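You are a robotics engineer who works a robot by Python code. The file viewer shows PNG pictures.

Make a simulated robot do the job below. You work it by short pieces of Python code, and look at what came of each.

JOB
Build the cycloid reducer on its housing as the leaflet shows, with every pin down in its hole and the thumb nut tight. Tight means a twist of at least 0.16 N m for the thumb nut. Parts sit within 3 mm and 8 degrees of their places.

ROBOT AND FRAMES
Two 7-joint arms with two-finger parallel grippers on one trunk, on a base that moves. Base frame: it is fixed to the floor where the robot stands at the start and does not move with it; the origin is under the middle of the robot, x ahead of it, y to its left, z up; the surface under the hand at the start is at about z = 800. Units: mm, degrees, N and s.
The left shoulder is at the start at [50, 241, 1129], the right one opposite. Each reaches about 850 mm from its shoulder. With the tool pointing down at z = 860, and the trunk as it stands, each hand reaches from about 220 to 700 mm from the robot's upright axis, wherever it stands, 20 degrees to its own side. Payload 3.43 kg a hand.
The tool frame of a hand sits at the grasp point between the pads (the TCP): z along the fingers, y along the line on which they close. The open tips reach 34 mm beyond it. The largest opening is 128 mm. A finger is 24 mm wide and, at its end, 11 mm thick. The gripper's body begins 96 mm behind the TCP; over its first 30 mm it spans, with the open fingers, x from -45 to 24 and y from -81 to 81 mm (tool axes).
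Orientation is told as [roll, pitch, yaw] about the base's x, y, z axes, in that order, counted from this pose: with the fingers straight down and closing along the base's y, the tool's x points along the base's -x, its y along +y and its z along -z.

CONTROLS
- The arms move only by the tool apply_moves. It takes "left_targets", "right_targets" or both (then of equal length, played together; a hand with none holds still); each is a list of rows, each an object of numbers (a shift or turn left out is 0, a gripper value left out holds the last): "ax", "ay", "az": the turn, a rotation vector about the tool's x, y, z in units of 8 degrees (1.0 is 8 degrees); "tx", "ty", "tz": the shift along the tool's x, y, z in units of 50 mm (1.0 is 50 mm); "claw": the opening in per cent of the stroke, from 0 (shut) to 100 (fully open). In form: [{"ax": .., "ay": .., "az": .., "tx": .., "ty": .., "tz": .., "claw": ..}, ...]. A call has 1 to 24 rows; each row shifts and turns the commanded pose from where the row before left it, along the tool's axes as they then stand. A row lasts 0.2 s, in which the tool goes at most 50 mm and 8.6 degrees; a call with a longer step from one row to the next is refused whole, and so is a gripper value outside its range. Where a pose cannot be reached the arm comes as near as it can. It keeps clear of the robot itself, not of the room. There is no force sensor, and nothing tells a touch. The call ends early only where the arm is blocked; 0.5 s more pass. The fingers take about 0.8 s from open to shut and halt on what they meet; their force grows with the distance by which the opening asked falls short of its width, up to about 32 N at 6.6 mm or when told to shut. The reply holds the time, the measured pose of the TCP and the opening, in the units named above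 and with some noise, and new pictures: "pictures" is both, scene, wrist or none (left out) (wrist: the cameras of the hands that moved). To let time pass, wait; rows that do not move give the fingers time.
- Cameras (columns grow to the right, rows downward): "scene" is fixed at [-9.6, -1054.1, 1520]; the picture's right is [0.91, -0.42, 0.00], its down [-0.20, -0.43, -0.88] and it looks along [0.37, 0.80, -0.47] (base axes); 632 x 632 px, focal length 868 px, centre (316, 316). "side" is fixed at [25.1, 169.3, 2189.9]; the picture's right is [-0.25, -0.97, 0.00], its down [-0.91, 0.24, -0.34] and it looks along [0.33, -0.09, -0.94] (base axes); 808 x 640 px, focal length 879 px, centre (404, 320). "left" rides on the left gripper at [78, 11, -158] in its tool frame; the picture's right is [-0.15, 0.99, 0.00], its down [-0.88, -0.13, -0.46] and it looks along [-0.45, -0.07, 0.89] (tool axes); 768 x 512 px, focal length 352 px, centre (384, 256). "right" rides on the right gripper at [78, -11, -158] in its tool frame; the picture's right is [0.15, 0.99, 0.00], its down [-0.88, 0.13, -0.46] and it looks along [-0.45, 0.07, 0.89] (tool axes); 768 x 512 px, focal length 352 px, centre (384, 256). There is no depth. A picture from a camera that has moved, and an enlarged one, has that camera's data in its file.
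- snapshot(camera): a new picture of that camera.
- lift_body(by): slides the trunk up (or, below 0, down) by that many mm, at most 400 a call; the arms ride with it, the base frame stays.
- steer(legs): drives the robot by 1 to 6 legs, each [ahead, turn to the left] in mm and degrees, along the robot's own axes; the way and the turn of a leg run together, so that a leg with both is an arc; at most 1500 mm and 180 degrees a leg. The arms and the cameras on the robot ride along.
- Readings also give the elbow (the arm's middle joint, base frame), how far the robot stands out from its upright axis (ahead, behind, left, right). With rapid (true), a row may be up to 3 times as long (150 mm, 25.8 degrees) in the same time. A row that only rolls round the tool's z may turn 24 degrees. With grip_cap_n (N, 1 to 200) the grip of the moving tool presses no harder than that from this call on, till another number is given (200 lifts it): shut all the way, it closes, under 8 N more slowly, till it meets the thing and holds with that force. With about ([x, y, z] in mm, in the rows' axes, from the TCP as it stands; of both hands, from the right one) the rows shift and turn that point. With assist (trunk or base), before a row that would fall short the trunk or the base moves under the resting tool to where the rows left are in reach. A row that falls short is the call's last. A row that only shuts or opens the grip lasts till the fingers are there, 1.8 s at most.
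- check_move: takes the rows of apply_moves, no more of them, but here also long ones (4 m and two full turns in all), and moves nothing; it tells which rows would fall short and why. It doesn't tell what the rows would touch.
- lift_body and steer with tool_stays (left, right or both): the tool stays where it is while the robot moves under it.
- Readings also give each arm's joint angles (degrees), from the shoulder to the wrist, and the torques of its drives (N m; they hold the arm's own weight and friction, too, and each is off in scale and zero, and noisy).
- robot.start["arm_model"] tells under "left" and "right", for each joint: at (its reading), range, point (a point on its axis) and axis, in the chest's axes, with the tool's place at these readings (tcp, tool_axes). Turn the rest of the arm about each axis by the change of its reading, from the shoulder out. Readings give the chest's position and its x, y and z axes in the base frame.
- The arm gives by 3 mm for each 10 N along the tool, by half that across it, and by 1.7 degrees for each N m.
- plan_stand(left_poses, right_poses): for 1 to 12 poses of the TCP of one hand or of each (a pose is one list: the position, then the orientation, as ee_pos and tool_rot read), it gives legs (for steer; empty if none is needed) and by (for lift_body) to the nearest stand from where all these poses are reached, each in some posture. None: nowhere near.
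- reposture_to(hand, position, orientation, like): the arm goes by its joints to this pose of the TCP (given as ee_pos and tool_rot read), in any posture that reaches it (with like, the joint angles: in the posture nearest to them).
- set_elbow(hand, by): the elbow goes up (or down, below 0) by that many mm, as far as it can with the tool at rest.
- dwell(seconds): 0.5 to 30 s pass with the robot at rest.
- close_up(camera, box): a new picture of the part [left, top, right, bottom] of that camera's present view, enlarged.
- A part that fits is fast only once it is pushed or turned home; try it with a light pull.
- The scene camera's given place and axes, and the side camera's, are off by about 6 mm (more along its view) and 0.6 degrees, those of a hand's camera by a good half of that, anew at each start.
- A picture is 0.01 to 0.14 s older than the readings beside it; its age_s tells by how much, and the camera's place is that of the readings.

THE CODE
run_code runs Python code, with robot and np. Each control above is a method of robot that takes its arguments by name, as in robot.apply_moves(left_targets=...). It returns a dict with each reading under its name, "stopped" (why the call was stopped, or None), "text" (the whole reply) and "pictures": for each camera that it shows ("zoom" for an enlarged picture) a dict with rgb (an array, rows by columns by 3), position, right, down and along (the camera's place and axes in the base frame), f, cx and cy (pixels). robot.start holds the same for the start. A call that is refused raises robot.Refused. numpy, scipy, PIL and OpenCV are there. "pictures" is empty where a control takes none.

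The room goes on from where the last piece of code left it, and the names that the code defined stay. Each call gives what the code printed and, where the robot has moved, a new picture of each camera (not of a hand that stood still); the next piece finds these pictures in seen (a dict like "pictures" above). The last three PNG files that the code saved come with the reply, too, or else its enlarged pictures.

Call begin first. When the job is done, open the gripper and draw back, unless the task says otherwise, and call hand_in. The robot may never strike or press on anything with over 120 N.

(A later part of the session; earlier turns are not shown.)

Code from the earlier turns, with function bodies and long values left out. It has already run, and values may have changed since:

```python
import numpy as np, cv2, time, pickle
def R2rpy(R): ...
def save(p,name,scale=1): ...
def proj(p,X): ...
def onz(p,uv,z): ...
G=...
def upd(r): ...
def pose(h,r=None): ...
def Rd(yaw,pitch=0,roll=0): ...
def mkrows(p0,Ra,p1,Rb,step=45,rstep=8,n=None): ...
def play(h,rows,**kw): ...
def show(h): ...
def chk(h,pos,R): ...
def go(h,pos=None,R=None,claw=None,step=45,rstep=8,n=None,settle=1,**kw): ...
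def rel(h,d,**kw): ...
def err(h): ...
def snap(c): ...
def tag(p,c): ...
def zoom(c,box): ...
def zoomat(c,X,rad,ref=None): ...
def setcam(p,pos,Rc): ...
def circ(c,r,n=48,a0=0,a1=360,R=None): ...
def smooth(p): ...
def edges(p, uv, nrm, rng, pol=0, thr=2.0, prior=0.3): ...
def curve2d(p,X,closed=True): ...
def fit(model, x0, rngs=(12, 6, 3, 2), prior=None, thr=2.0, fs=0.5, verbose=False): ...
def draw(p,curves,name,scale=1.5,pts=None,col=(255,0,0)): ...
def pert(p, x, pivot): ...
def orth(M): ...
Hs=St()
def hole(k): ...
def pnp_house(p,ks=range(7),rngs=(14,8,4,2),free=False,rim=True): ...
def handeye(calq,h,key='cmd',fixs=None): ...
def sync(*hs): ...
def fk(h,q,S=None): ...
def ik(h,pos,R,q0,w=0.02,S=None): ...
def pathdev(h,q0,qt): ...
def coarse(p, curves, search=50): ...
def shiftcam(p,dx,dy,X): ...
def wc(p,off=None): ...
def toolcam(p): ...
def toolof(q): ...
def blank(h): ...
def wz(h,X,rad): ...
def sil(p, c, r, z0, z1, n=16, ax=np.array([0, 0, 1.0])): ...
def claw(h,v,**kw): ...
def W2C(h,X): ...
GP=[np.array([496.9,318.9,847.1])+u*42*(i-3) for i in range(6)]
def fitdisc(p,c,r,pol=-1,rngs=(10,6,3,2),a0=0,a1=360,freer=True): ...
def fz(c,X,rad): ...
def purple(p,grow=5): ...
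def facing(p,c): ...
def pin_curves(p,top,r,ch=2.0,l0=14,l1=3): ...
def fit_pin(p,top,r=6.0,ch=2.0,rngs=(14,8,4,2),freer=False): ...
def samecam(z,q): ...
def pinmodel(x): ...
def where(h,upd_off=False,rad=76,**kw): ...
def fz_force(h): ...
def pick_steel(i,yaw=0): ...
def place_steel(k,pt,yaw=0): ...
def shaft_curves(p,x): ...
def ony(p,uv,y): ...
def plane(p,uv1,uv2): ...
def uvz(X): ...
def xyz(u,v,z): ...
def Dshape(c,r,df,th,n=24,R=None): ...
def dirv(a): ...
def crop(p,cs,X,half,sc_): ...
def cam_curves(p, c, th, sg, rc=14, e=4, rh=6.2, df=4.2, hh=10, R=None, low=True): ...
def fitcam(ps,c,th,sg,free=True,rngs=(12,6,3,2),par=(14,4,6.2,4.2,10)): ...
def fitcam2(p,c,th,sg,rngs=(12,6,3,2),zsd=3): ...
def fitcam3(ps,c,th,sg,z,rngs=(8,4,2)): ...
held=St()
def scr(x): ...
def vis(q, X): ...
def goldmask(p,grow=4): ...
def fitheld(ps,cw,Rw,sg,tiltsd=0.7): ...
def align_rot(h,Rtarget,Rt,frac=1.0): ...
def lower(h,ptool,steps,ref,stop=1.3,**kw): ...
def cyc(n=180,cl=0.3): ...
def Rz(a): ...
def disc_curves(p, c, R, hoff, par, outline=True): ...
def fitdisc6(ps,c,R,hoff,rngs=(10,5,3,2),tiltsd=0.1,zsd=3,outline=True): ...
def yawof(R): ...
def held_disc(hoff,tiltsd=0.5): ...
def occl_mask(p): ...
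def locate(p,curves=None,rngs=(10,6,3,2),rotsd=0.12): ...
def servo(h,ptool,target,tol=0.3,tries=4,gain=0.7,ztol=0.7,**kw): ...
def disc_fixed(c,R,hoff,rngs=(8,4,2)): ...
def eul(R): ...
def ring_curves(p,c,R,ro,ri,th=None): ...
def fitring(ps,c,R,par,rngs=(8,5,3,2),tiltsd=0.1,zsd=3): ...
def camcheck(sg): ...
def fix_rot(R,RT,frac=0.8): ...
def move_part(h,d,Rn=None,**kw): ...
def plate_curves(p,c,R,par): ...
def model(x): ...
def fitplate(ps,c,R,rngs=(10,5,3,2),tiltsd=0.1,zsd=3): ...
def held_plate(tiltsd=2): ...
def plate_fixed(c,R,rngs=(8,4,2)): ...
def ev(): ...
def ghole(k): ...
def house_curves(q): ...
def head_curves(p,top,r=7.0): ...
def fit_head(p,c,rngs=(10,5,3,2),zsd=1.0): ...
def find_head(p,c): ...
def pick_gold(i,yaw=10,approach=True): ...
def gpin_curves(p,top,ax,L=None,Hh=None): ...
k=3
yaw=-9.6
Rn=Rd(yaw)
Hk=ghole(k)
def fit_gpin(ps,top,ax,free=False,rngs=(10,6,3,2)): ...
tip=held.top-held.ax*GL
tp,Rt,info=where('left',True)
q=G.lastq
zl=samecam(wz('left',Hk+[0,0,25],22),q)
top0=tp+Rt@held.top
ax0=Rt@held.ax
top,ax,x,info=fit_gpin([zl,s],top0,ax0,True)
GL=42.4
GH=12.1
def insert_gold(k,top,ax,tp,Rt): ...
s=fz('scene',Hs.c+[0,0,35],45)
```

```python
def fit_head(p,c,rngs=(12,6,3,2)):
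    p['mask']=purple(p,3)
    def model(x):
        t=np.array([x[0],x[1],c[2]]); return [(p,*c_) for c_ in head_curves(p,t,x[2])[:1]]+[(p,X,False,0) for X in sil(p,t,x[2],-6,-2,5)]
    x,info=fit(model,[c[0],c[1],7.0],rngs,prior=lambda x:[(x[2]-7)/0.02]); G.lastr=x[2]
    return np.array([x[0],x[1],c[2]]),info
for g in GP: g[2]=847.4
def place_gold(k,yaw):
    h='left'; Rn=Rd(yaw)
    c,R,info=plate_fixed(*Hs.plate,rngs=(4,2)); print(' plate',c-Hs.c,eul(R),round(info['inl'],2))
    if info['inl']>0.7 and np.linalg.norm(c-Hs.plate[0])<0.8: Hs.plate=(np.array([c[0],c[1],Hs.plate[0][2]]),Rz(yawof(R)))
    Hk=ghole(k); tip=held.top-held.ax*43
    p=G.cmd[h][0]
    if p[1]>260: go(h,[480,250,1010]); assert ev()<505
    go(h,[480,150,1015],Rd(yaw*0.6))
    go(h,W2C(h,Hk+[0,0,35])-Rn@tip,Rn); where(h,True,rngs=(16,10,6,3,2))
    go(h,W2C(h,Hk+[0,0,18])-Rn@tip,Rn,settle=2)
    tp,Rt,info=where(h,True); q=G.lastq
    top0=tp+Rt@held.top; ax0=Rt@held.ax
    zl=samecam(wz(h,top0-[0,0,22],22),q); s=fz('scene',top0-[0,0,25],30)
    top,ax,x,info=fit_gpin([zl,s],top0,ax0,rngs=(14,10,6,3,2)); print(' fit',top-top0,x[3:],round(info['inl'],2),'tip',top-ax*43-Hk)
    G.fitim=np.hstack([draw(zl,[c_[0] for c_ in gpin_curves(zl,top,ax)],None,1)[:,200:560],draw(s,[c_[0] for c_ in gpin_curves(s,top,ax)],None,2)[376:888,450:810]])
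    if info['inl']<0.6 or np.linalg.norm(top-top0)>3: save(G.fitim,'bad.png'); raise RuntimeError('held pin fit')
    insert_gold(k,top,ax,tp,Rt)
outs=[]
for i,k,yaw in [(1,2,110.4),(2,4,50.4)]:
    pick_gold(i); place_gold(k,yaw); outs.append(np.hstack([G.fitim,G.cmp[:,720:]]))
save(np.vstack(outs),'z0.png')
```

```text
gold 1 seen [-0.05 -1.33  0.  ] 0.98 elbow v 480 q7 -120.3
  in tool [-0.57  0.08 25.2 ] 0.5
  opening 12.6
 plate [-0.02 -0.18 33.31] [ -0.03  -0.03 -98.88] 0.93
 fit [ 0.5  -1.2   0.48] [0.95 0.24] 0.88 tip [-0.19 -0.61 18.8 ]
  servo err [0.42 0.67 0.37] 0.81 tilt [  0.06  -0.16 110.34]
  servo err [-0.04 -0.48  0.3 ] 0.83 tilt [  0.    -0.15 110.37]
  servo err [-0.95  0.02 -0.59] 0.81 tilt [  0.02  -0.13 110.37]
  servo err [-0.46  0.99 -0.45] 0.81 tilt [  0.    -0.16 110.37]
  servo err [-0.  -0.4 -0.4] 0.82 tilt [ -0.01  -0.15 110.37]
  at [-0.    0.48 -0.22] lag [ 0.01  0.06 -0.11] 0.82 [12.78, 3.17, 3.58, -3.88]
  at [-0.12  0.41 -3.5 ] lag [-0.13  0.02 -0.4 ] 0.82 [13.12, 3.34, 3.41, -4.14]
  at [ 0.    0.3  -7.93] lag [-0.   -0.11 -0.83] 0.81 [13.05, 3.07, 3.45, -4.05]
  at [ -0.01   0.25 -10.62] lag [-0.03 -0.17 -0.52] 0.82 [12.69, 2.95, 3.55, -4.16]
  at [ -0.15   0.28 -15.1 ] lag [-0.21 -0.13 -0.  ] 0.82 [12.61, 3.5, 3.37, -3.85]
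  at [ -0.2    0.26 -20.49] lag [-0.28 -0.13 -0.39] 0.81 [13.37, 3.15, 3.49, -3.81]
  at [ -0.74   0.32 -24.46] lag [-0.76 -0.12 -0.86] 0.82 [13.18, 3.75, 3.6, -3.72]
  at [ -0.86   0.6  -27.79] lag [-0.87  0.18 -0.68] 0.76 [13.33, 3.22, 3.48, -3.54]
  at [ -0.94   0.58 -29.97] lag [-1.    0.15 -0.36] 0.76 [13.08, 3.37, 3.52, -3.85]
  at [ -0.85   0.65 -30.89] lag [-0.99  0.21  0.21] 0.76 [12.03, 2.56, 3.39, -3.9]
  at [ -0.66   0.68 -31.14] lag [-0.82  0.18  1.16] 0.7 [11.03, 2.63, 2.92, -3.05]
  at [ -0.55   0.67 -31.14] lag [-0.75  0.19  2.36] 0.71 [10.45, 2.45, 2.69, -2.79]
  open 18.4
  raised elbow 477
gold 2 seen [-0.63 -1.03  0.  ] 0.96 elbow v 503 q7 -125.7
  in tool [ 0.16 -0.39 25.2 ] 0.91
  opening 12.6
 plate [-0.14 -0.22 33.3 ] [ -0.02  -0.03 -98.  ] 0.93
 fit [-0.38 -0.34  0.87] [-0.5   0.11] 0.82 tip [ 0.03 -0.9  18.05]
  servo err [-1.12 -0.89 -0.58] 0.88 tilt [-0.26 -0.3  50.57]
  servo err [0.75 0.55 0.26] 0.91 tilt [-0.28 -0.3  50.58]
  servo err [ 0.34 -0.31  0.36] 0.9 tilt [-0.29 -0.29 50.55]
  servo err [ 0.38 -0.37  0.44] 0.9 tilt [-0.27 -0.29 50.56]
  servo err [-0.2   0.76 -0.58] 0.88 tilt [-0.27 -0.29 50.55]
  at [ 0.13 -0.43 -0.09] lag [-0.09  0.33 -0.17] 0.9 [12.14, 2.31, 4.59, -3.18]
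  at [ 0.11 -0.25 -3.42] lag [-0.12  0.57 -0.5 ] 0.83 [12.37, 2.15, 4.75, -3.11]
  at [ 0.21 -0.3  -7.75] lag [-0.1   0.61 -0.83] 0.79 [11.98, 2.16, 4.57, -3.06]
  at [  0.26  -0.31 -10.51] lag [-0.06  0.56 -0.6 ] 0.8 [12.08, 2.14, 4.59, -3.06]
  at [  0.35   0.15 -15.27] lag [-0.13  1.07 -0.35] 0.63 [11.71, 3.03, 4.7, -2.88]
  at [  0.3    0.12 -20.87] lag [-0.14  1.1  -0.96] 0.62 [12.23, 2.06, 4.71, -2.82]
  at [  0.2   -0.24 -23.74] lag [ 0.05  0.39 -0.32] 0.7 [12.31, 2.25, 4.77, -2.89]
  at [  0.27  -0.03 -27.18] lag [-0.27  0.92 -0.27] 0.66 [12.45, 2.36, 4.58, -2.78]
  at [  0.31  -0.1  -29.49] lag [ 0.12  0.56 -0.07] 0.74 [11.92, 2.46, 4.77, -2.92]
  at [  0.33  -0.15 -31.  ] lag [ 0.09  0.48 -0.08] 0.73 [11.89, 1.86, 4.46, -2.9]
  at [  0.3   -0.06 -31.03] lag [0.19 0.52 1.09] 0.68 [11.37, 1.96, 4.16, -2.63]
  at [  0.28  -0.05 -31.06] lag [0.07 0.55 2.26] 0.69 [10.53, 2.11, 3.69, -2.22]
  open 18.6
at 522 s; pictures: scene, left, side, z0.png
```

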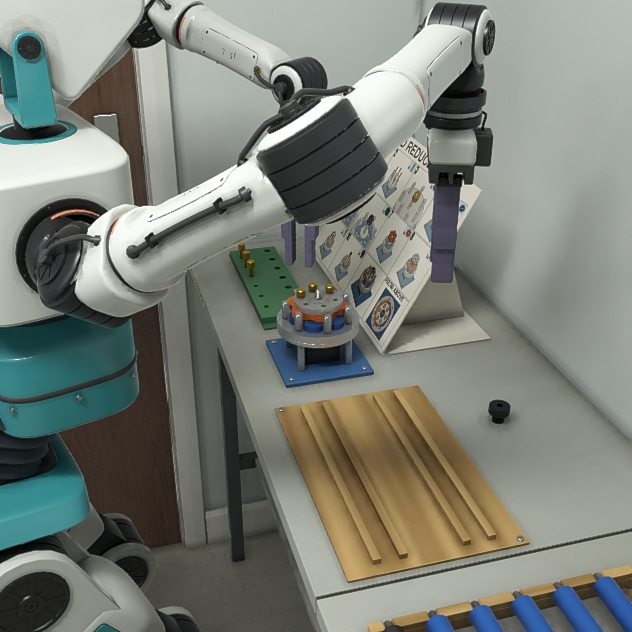

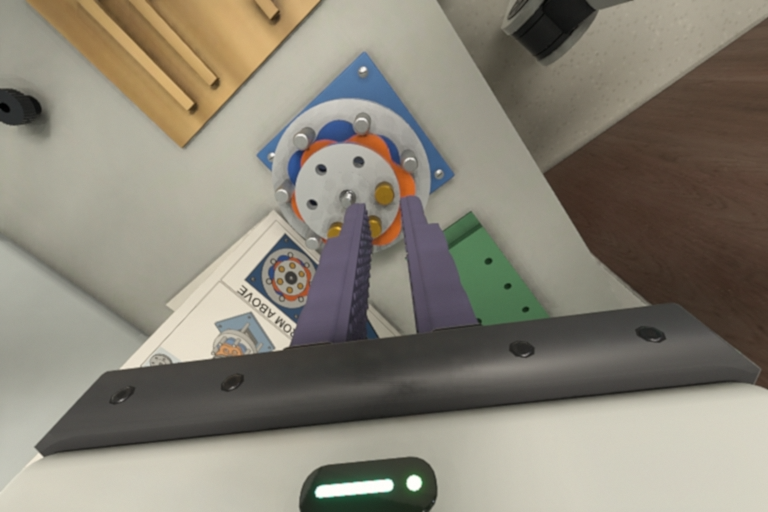

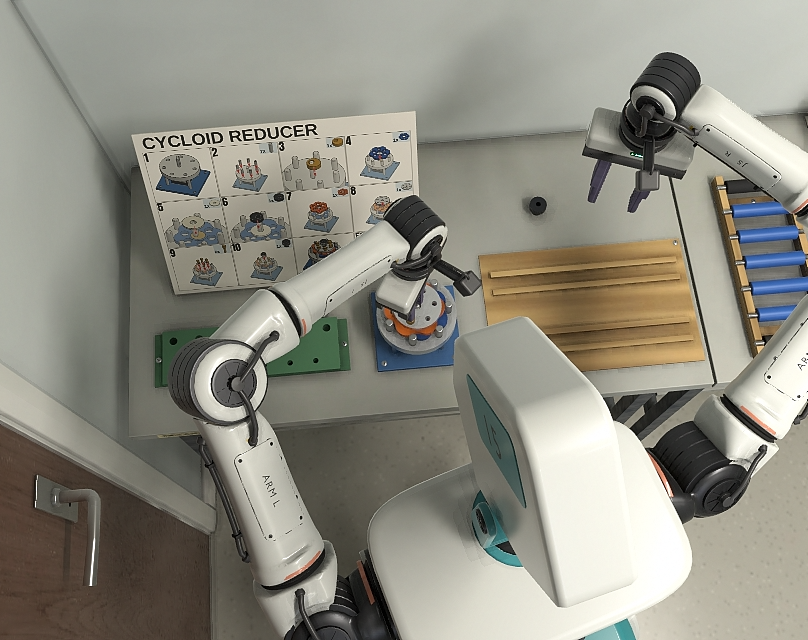

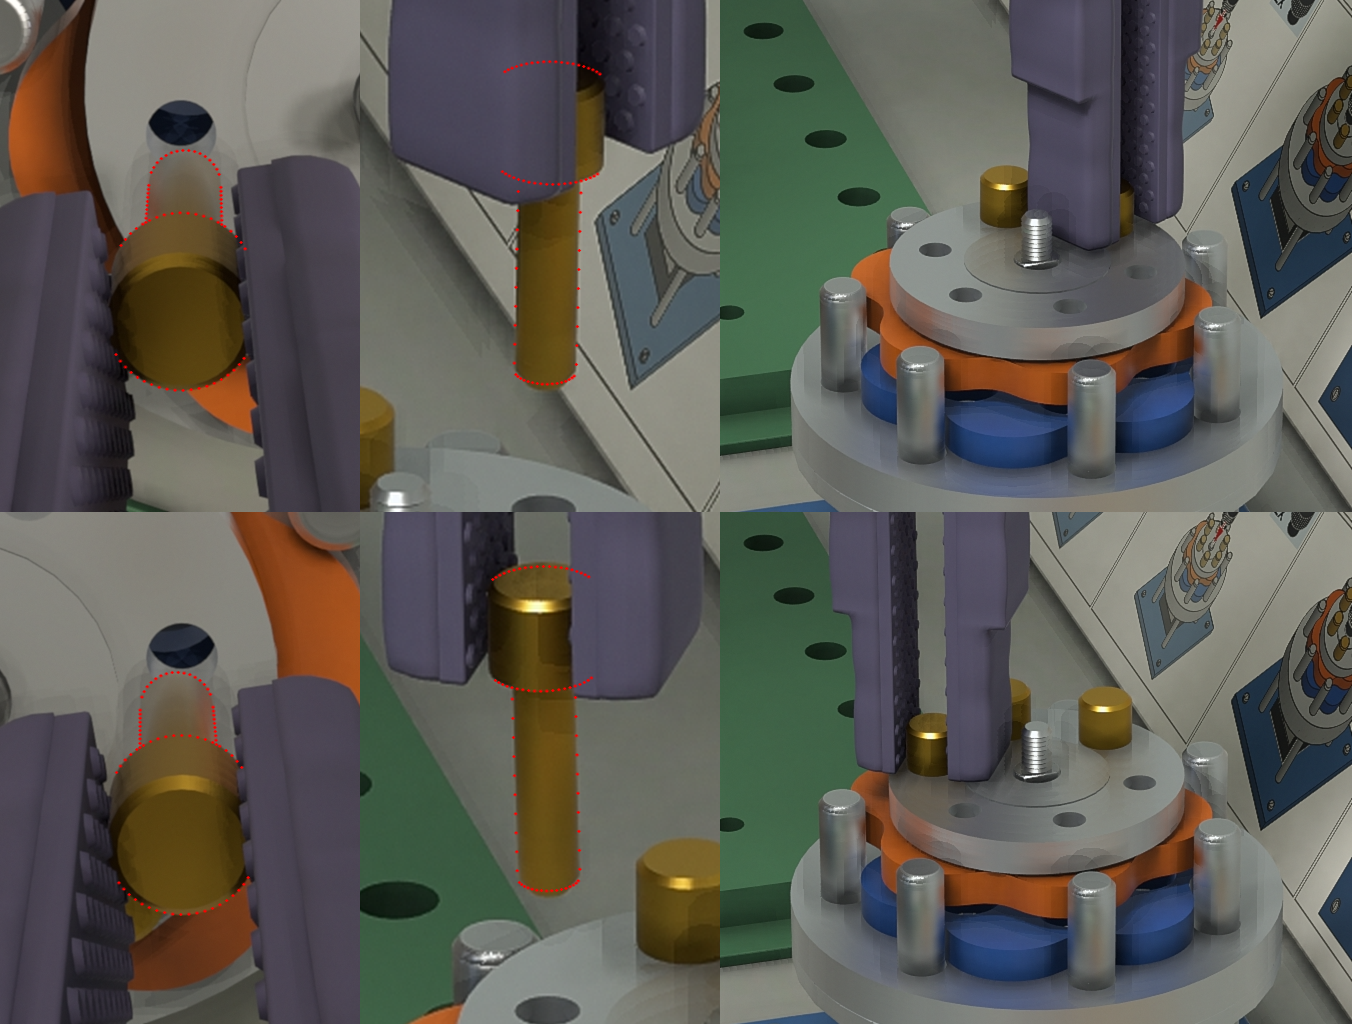

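```python
go('left',[500,60,1030],Rd(10))
r=upd(robot.steer(legs=[[-60,0]])); print(G.S['robot x, y, heading'],r['stopped']); sync()
G.off={'left':np.zeros(3),'right':np.zeros(3)}
go('right',[500,-270,1110],Rd(-30))
go('left',[490,100,1030],Rd(10),settle=2)
c,R,info=plate_fixed(*Hs.plate,rngs=(4,2)); print(' plate',c-Hs.c,eul(R),round(info['inl'],2)); Hs.plate=(np.array([c[0],c[1],Hs.plate[0][2]]),Rz(yawof(R)))
c,R,info=disc_fixed(*Hs.orange,30)
tp,Rt,info=where('left',True,rngs=(24,16,10,6,3,2)); print(G.off,info['inl'])
def ideal(k):
    b=Hs.blue[0]+Hs.blue[1]@(27*dirv(60*k)); o=Hs.orange[0]+Hs.orange[1]@(27*dirv(60*k-30)); m=(b+o)/2; m[2]=Hs.plate[0][2]; return m
for k in range(6): print(k,ideal(k)-ghole(k))
def insert_gold(k,top,ax,tp,Rt):
    h='left'; Hk=ghole(k)
    held.top=Rt.T@(top-tp); held.ax=Rt.T@ax; tip=held.top-held.ax*43
    rel(h,Hk+[0,0,2.5]-(tp+Rt@tip),settle=2)
    servo(h,tip,Hk+[0,0,2.5],tol=0.45,tries=5,gain=0.6)
    ref=toolcam(zoomat(h,[0,0,35],20,toolcam(blank(h))))
    ok,b,lag=lower(h,tip,[3,3,3],Hk,stop=1.6)
    if ok:
        e=(ideal(k)-Hk-b)*[1,1,0]; print('  toward ideal',e)
        if np.linalg.norm(e)>0.35: rel(h,e*0.8,settle=2)
        ok,b,lag=lower(h,tip,[3,3,5,5,3,3,3,2,1.2,1.2,1],Hk,stop=1.6)
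    now=toolcam(zoomat(h,[0,0,35],20,toolcam(blank(h)))); s=fz('scene',Hs.c+[0,0,35],45)
    G.cmp=np.hstack([ref['rgb'][:,200:560],now['rgb'][:,200:560],s['rgb'][60:572]]); save(G.cmp,'z0.png')
    if b[2]>-29.8: raise RuntimeError('stuck early')
    rel(h,[0,0,max(lag[2]-0.5,0)]); print('  open',claw(h,14.2)); rel(h,[0,0,25],step=8); rel(h,[0,0,30]); Hs.gfilled.add(k)
_pg=pick_gold
def pick_gold(i):
    p=G.cmd['left'][0]
    if p[2]<1000: go('left',[p[0],p[1],1005])
    if G.S['left_opening']<24: claw('left',20)
    _pg(i)
pick_gold(3); place_gold(1,50.4); save(np.hstack([G.fitim,G.cmp[:,720:]]),'z0.png')
```

```text
[-18.3, -5.5, 6.8] None
 plate [ 0.02 -0.35 33.2 ] [ -0.    -0.02 -97.57] 0.91
{'left': array([ 1.08, -0.85,  1.21]), 'right': array([0., 0., 0.])} 0.8149606299212598
0 [-1.28  0.64  0.  ]
1 [-0.92 -0.29  0.  ]
2 [ 0.06 -0.44  0.  ]
3 [0.68 0.34 0.  ]
4 [0.32 1.26 0.  ]
5 [-0.66  1.41  0.  ]
gold 3 seen [-0.73  0.56  0.  ] 0.98 elbow v 475 q7 -141.2
  in tool [ 0.54 -0.46 25.2 ] 0.93
  opening 12.6
 plate [ 0.03 -0.32 33.19] [ -0.02  -0.01 -97.57] 0.91
 fit [-0.41 -0.42  0.99] [-0.08 -0.27] 0.77 tip [-0.34 -0.57 19.89]
  servo err [ 0.79 -0.16  0.41] 0.78 tilt [-0.18 -0.16 50.65]
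  servo err [ 0.75 -0.27  0.51] 0.79 tilt [-0.16 -0.15 50.66]
  servo err [-0.12  0.23  0.63] 0.79 tilt [-0.16 -0.18 50.63]
  at [ 0.21 -0.36 -0.79] lag [ 0.06 -0.1   0.34] 0.78 [14.13, 2.72, 3.8, -3.06]
  at [ 0.21 -0.29 -4.21] lag [ 0.13 -0.13 -0.08] 0.78 [14.64, 2.83, 3.77, -2.9]
  at [ 0.15 -0.23 -7.46] lag [ 0.08 -0.03 -0.33] 0.77 [14.64, 2.7, 3.97, -3.03]
  toward ideal [-1.08 -0.08  0.  ]
  at [ -0.8   -0.67 -10.22] lag [ 0.16 -0.49 -0.1 ] 0.64 [14.47, 2.38, 3.73, -2.82]
  at [ -0.45  -0.1  -13.62] lag [ 0.53  0.13 -0.5 ] 0.65 [14.3, 2.75, 3.81, -3.06]
  at [ -0.58  -0.41 -17.97] lag [ 0.36 -0.24  0.16] 0.65 [14.17, 1.91, 3.78, -3.02]
  at [ -0.77  -0.58 -23.24] lag [ 0.16 -0.4  -0.11] 0.63 [14.78, 2.58, 4.07, -2.7]
  at [ -0.76  -0.53 -25.86] lag [ 0.2  -0.35  0.27] 0.64 [14.3, 2.48, 3.63, -2.84]
  at [ -0.82  -0.53 -29.28] lag [ 0.15 -0.33 -0.15] 0.62 [14.89, 2.77, 4.04, -2.95]
  at [ -0.57  -0.21 -31.12] lag [0.36 0.09 1.  ] 0.63 [13.35, 2.62, 3.07, -2.6]
  at [ -0.45  -0.25 -31.23] lag [0.46 0.05 2.89] 0.62 [11.86, 1.49, 2.41, -2.21]
  open 18.5
at 557 s; pictures: scene, right, left, side, z0.png
```

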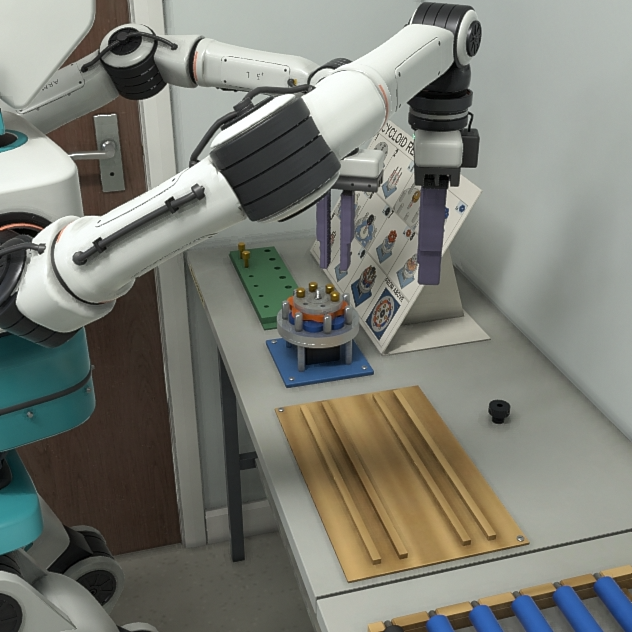

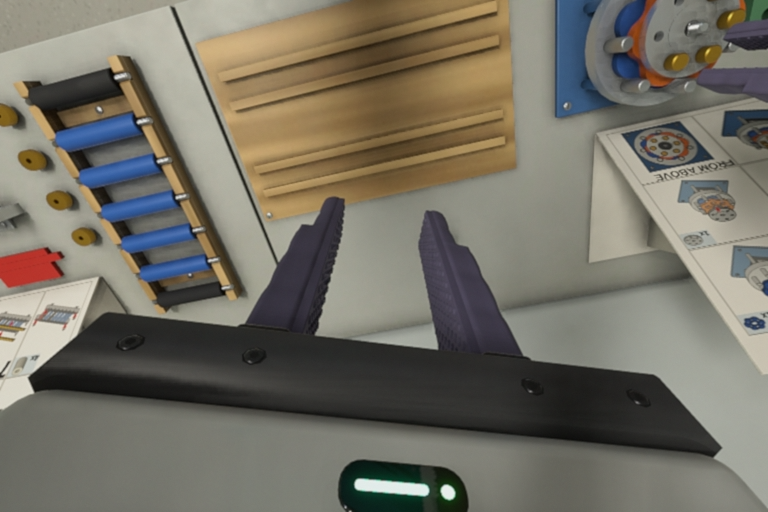

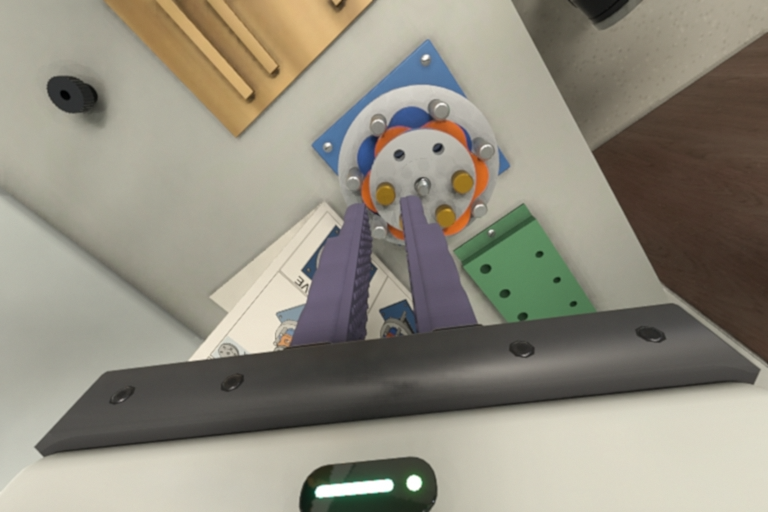

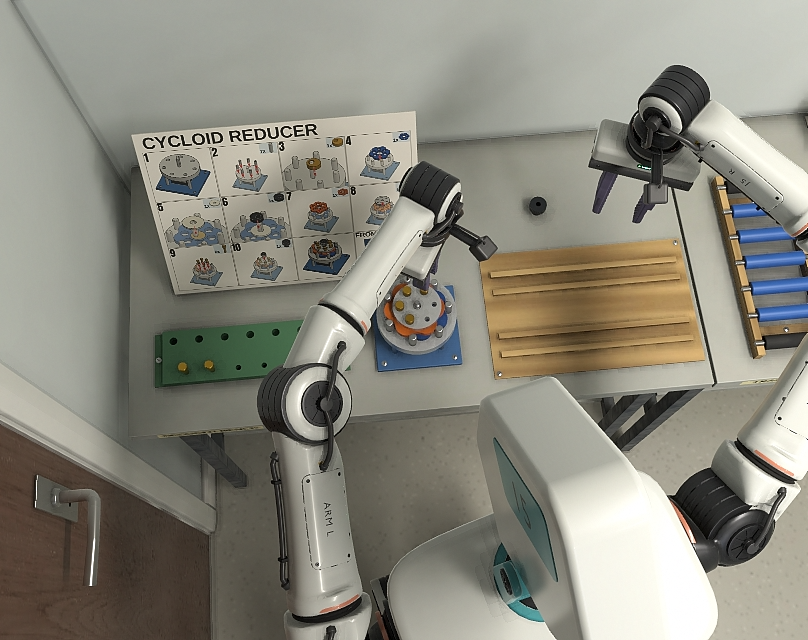

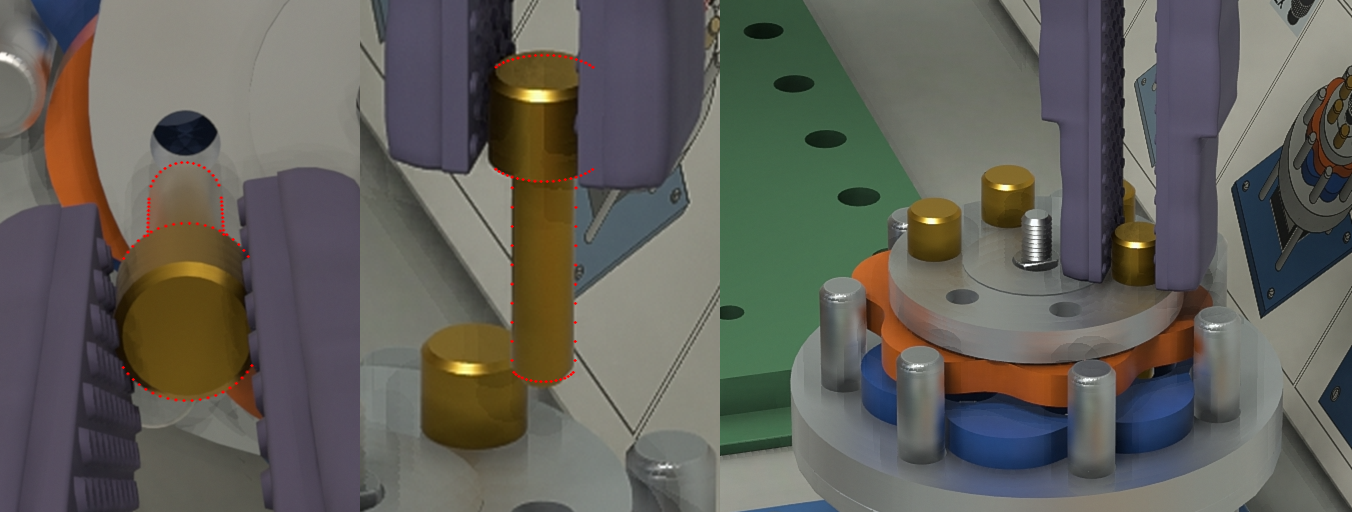

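```python
import inspect
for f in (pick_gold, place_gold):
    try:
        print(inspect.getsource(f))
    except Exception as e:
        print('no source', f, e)
print(Hs.gfilled, Hs.plate)
show('left'); show('right')
p=fz('scene',Hs.c+np.array([0,0,30]),90)
save(p,'a.png') if False else None
print(type(p), p.keys() if hasattr(p,'keys') else None)
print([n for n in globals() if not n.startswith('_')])
```

```text
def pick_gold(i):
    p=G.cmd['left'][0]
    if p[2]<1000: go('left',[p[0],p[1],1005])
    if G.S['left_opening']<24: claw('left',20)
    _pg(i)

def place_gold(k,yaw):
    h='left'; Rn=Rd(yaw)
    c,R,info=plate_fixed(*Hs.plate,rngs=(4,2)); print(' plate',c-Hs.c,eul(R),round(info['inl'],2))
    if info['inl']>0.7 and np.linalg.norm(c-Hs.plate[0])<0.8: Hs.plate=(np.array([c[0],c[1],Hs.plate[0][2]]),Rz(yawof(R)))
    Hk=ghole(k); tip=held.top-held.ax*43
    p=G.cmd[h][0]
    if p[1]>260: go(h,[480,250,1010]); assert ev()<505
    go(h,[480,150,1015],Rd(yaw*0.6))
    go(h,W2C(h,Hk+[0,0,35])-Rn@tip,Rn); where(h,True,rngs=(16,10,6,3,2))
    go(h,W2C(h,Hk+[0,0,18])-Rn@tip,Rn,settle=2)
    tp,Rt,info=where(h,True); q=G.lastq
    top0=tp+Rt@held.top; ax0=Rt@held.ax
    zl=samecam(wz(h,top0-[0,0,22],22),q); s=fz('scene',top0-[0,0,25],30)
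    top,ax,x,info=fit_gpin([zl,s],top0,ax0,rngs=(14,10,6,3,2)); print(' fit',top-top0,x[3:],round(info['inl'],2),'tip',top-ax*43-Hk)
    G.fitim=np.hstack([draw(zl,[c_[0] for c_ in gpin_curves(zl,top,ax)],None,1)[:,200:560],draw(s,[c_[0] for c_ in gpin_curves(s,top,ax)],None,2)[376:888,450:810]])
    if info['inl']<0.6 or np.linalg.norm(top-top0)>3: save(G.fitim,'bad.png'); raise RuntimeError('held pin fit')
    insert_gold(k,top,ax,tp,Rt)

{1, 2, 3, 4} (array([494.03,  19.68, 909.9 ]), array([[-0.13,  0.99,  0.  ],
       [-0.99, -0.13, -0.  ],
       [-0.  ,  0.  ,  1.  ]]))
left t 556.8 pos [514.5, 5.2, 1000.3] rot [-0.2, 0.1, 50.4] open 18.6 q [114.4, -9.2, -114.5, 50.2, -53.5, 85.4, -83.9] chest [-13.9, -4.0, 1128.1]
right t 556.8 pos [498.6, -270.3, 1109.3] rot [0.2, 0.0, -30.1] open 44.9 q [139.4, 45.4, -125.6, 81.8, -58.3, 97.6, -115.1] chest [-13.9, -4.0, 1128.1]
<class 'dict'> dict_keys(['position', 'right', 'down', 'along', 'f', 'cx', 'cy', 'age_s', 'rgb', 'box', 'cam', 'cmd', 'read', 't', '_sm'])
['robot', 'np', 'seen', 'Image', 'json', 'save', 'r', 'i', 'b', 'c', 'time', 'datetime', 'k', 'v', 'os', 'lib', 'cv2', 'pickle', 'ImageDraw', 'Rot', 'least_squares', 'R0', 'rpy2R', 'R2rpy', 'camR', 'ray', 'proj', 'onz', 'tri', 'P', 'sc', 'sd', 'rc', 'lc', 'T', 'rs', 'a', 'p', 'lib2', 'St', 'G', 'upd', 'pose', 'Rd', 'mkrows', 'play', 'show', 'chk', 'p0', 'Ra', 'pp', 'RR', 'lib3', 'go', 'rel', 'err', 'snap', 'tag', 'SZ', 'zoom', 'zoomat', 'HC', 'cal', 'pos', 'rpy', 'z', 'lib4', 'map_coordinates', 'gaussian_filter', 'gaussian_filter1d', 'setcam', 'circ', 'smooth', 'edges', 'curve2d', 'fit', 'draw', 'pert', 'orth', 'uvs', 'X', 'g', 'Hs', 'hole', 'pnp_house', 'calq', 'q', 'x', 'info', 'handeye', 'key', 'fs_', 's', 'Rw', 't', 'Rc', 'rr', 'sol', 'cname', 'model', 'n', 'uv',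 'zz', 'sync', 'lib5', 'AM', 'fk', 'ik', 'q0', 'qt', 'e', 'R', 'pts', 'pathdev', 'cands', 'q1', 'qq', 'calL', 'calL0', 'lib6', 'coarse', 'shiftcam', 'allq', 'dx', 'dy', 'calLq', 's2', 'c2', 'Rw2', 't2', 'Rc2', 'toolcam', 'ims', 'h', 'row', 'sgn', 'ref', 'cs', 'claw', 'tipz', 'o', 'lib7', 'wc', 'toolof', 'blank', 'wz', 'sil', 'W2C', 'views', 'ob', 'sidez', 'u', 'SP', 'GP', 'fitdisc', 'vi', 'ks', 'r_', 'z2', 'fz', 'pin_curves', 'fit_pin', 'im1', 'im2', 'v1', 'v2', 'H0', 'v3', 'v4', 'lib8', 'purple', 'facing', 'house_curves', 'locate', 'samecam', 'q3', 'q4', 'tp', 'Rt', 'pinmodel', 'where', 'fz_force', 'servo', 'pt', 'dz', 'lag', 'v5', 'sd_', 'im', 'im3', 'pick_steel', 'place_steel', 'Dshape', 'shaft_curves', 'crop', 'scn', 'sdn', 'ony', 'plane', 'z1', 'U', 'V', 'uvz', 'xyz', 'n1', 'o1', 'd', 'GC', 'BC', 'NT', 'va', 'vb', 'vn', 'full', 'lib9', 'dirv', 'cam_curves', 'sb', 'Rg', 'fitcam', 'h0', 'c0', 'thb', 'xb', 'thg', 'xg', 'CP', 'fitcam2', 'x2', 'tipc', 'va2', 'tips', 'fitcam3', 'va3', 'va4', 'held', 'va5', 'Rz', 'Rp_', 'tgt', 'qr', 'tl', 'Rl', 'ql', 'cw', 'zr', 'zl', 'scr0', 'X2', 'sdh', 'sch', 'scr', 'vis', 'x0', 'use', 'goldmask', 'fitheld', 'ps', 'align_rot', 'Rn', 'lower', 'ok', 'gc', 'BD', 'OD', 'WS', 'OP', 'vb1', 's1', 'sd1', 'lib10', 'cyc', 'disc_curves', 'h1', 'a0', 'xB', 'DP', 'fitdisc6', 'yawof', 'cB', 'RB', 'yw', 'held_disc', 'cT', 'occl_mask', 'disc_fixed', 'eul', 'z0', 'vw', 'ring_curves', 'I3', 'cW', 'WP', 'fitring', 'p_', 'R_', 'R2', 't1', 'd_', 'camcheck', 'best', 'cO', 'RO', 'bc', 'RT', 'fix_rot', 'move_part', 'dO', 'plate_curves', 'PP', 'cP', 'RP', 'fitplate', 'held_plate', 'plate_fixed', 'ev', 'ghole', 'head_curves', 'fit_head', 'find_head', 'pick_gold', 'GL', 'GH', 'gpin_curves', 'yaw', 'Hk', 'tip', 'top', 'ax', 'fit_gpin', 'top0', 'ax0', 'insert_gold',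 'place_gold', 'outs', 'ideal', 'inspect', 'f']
at 557 s; pictures: 1250_zoom.png
```

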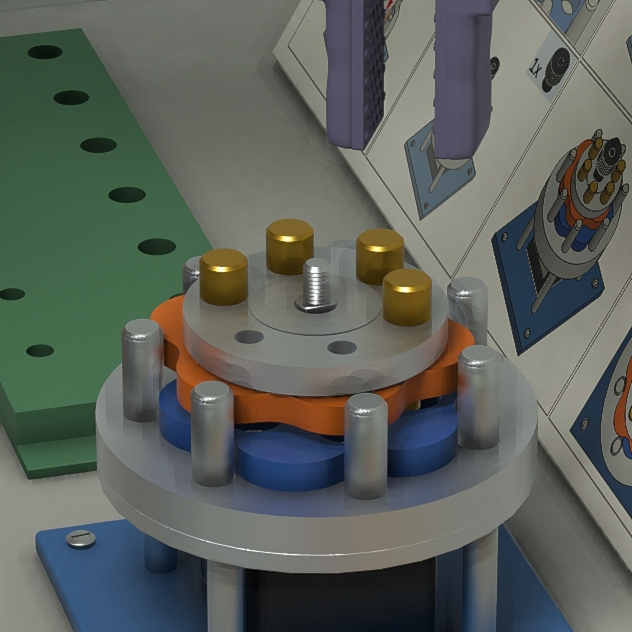

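```python
pick_gold(4)
show('left')
```

```text
gold 4 seen [-0.99 -0.95  0.  ] 0.93 elbow v 484 q7 -148.6
  in tool [ 0.6 -0.  25.2] 0.96
  opening 12.7
left t 570.0 pos [503.2, 360.2, 1004.1] rot [-0.3, 0.2, 10.0] open 12.7 q [117.4, 37.8, -117.6, 69.5, -66.2, 88.6, -150.7] chest [-14.5, -4.9, 1129.9]
at 570 s; pictures: scene, left, side, 1261_zoom.png, 1263_zoom.png
```

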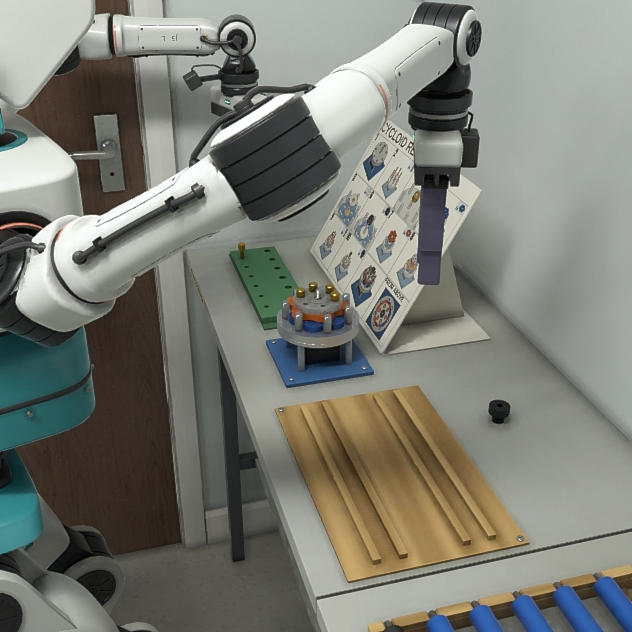

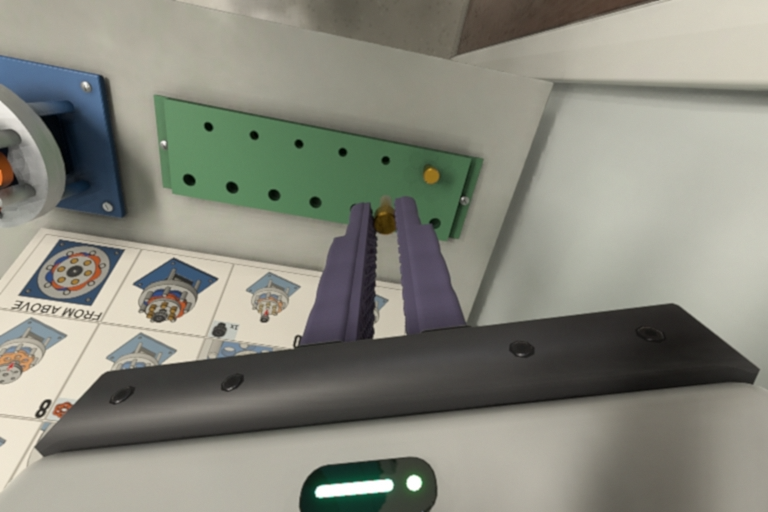

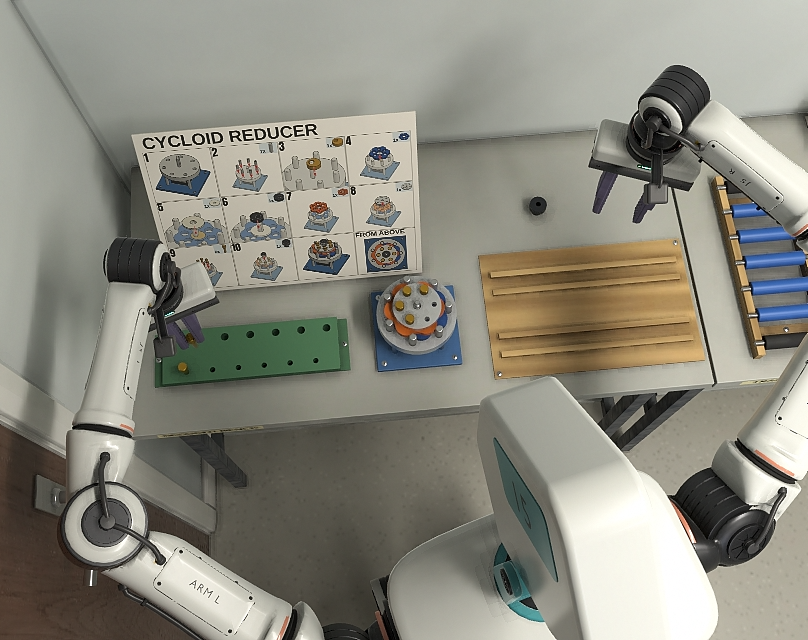

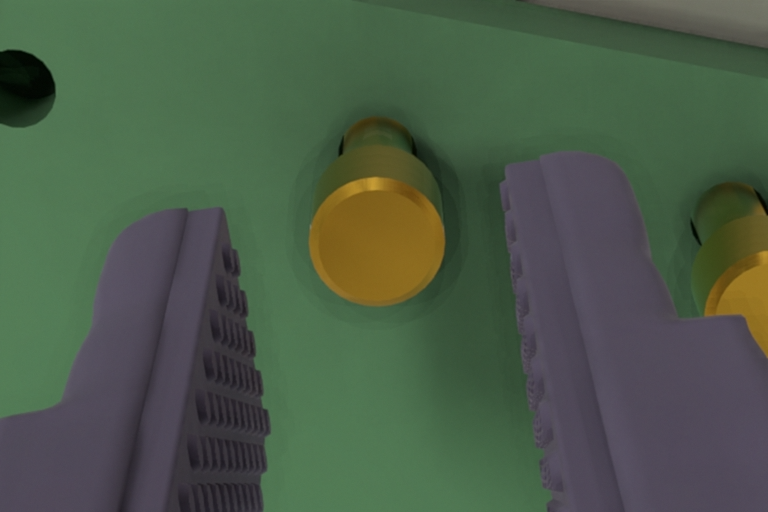

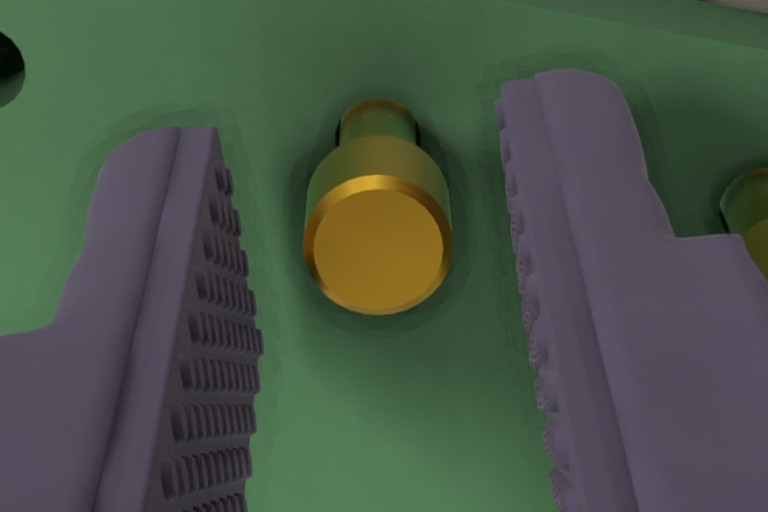

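```python
place_gold(5,110.4)
show('left')
```

```text
plate [-0.35  0.04 33.27] [ -0.05  -0.02 -99.51] 0.87
 fit [ 0.1  -0.17  0.18] [ 0.38 -0.24] 0.84 tip [ 0.11  0.62 17.05]
  servo err [-0.86 -0.7  -0.77] 0.82 tilt [ -0.08  -0.06 110.49]
  servo err [-0.16  0.22 -0.44] 0.8 tilt [ -0.08  -0.05 110.5 ]
  at [ 0.13 -0.21 -0.24] lag [-0.01  0.   -0.17] 0.8 [13.24, 3.31, 3.62, -3.68]
  at [-0.24 -0.11 -3.08] lag [-0.42  0.15 -0.02] 0.81 [12.86, 2.76, 3.81, -4.18]
  at [-0.19 -0.21 -5.99] lag [-0.33  0.03  0.07] 0.82 [13.11, 3.01, 3.85, -3.85]
  toward ideal [0.23 0.38 0.  ]
  at [-0.24 -0.18 -9.05] lag [-0.56 -0.24  0.02] 0.81 [13.36, 2.67, 3.69, -3.65]
  at [ -0.33  -0.16 -12.3 ] lag [-0.66 -0.24 -0.24] 0.81 [13.14, 3.2, 3.82, -3.7]
  at [ -0.23  -0.17 -17.61] lag [-0.56 -0.23 -0.55] 0.8 [13.2, 3.0, 3.65, -3.36]
  at [ -0.23  -0.24 -22.13] lag [-0.6  -0.32 -0.07] 0.83 [12.91, 2.73, 3.84, -3.78]
  at [ -0.25  -0.14 -25.81] lag [-0.56 -0.29 -0.74] 0.83 [13.59, 3.28, 3.88, -3.46]
  at [ -0.25  -0.08 -28.4 ] lag [-0.58 -0.2  -0.34] 0.84 [12.95, 3.25, 3.74, -3.41]
  at [ -0.22   0.09 -31.  ] lag [-0.59 -0.01  0.06] 0.83 [13.19, 2.5, 3.73, -3.26]
  at [ -0.2    0.06 -31.01] lag [-0.66 -0.06  2.05] 0.83 [11.81, 2.49, 3.18, -2.96]
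  open 18.2
left t 589.4 pos [467.4, 12.1, 999.0] rot [-0.2, 0.2, 110.3] open 18.2 q [124.1, -4.6, -121.7, 68.9, -44.6, 75.9, -19.0] chest [-14.3, -4.1, 1130.2]
at 589 s; pictures: scene, left, side, z0.png
```

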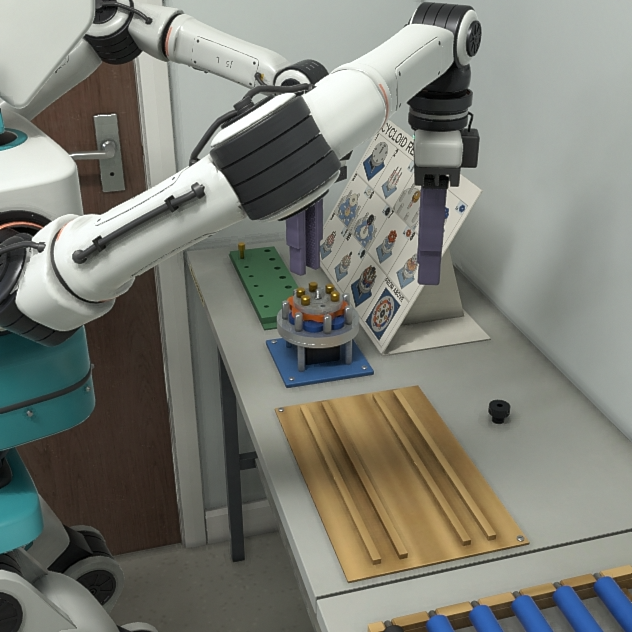

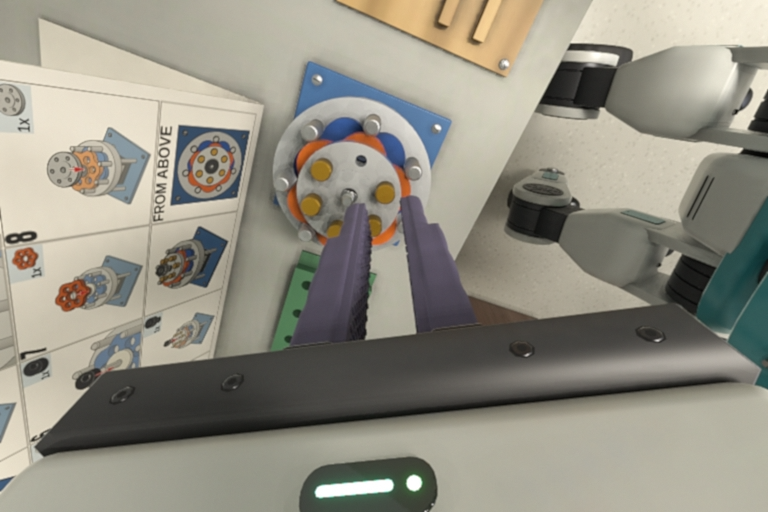

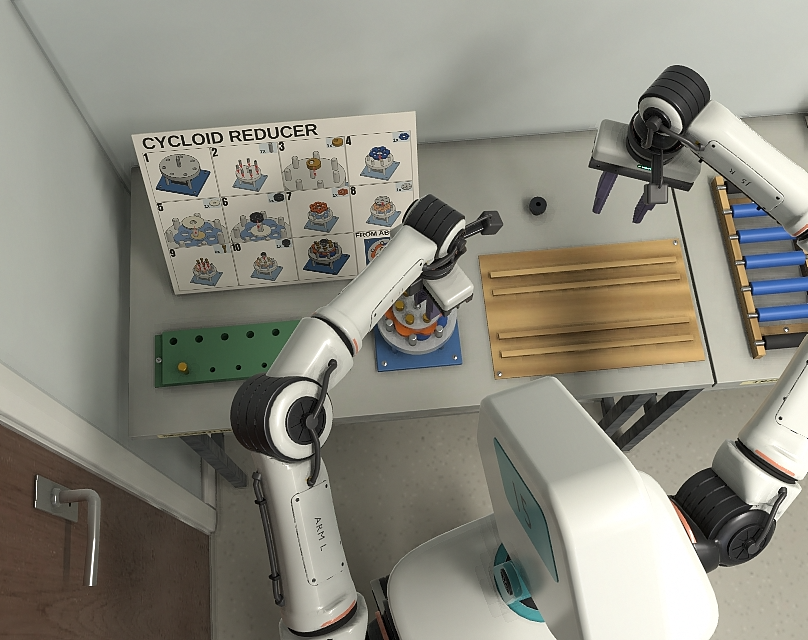

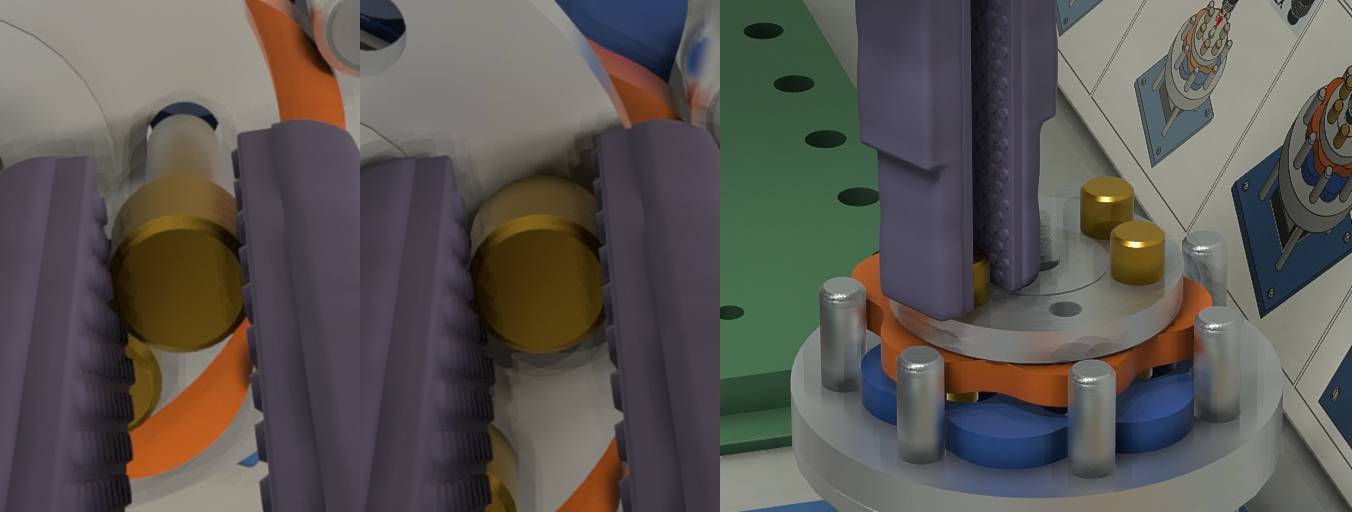

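```python
pick_gold(5)
show('left'); print(ev())
save(toolcam(zoomat('left',[0,0,35],20,toolcam(blank('left'))))['rgb'],'z0.png')
```

```text
gold 5 seen [-2.59  0.12  0.  ] 0.96 elbow v 488 q7 -156.0
  in tool [-0.48  0.59 25.2 ] 0.96
  in tool [ 0.22 -0.2  25.2 ] 0.93
  opening 12.4
left t 605.2 pos [509.1, 403.4, 1001.9] rot [-0.3, 0.0, 9.8] open 12.4 q [115.8, 39.5, -117.2, 63.7, -67.7, 89.9, -157.5] chest [-15.8, -4.1, 1130.1]
482
at 605 s; pictures: scene, left, side, z0.png
```

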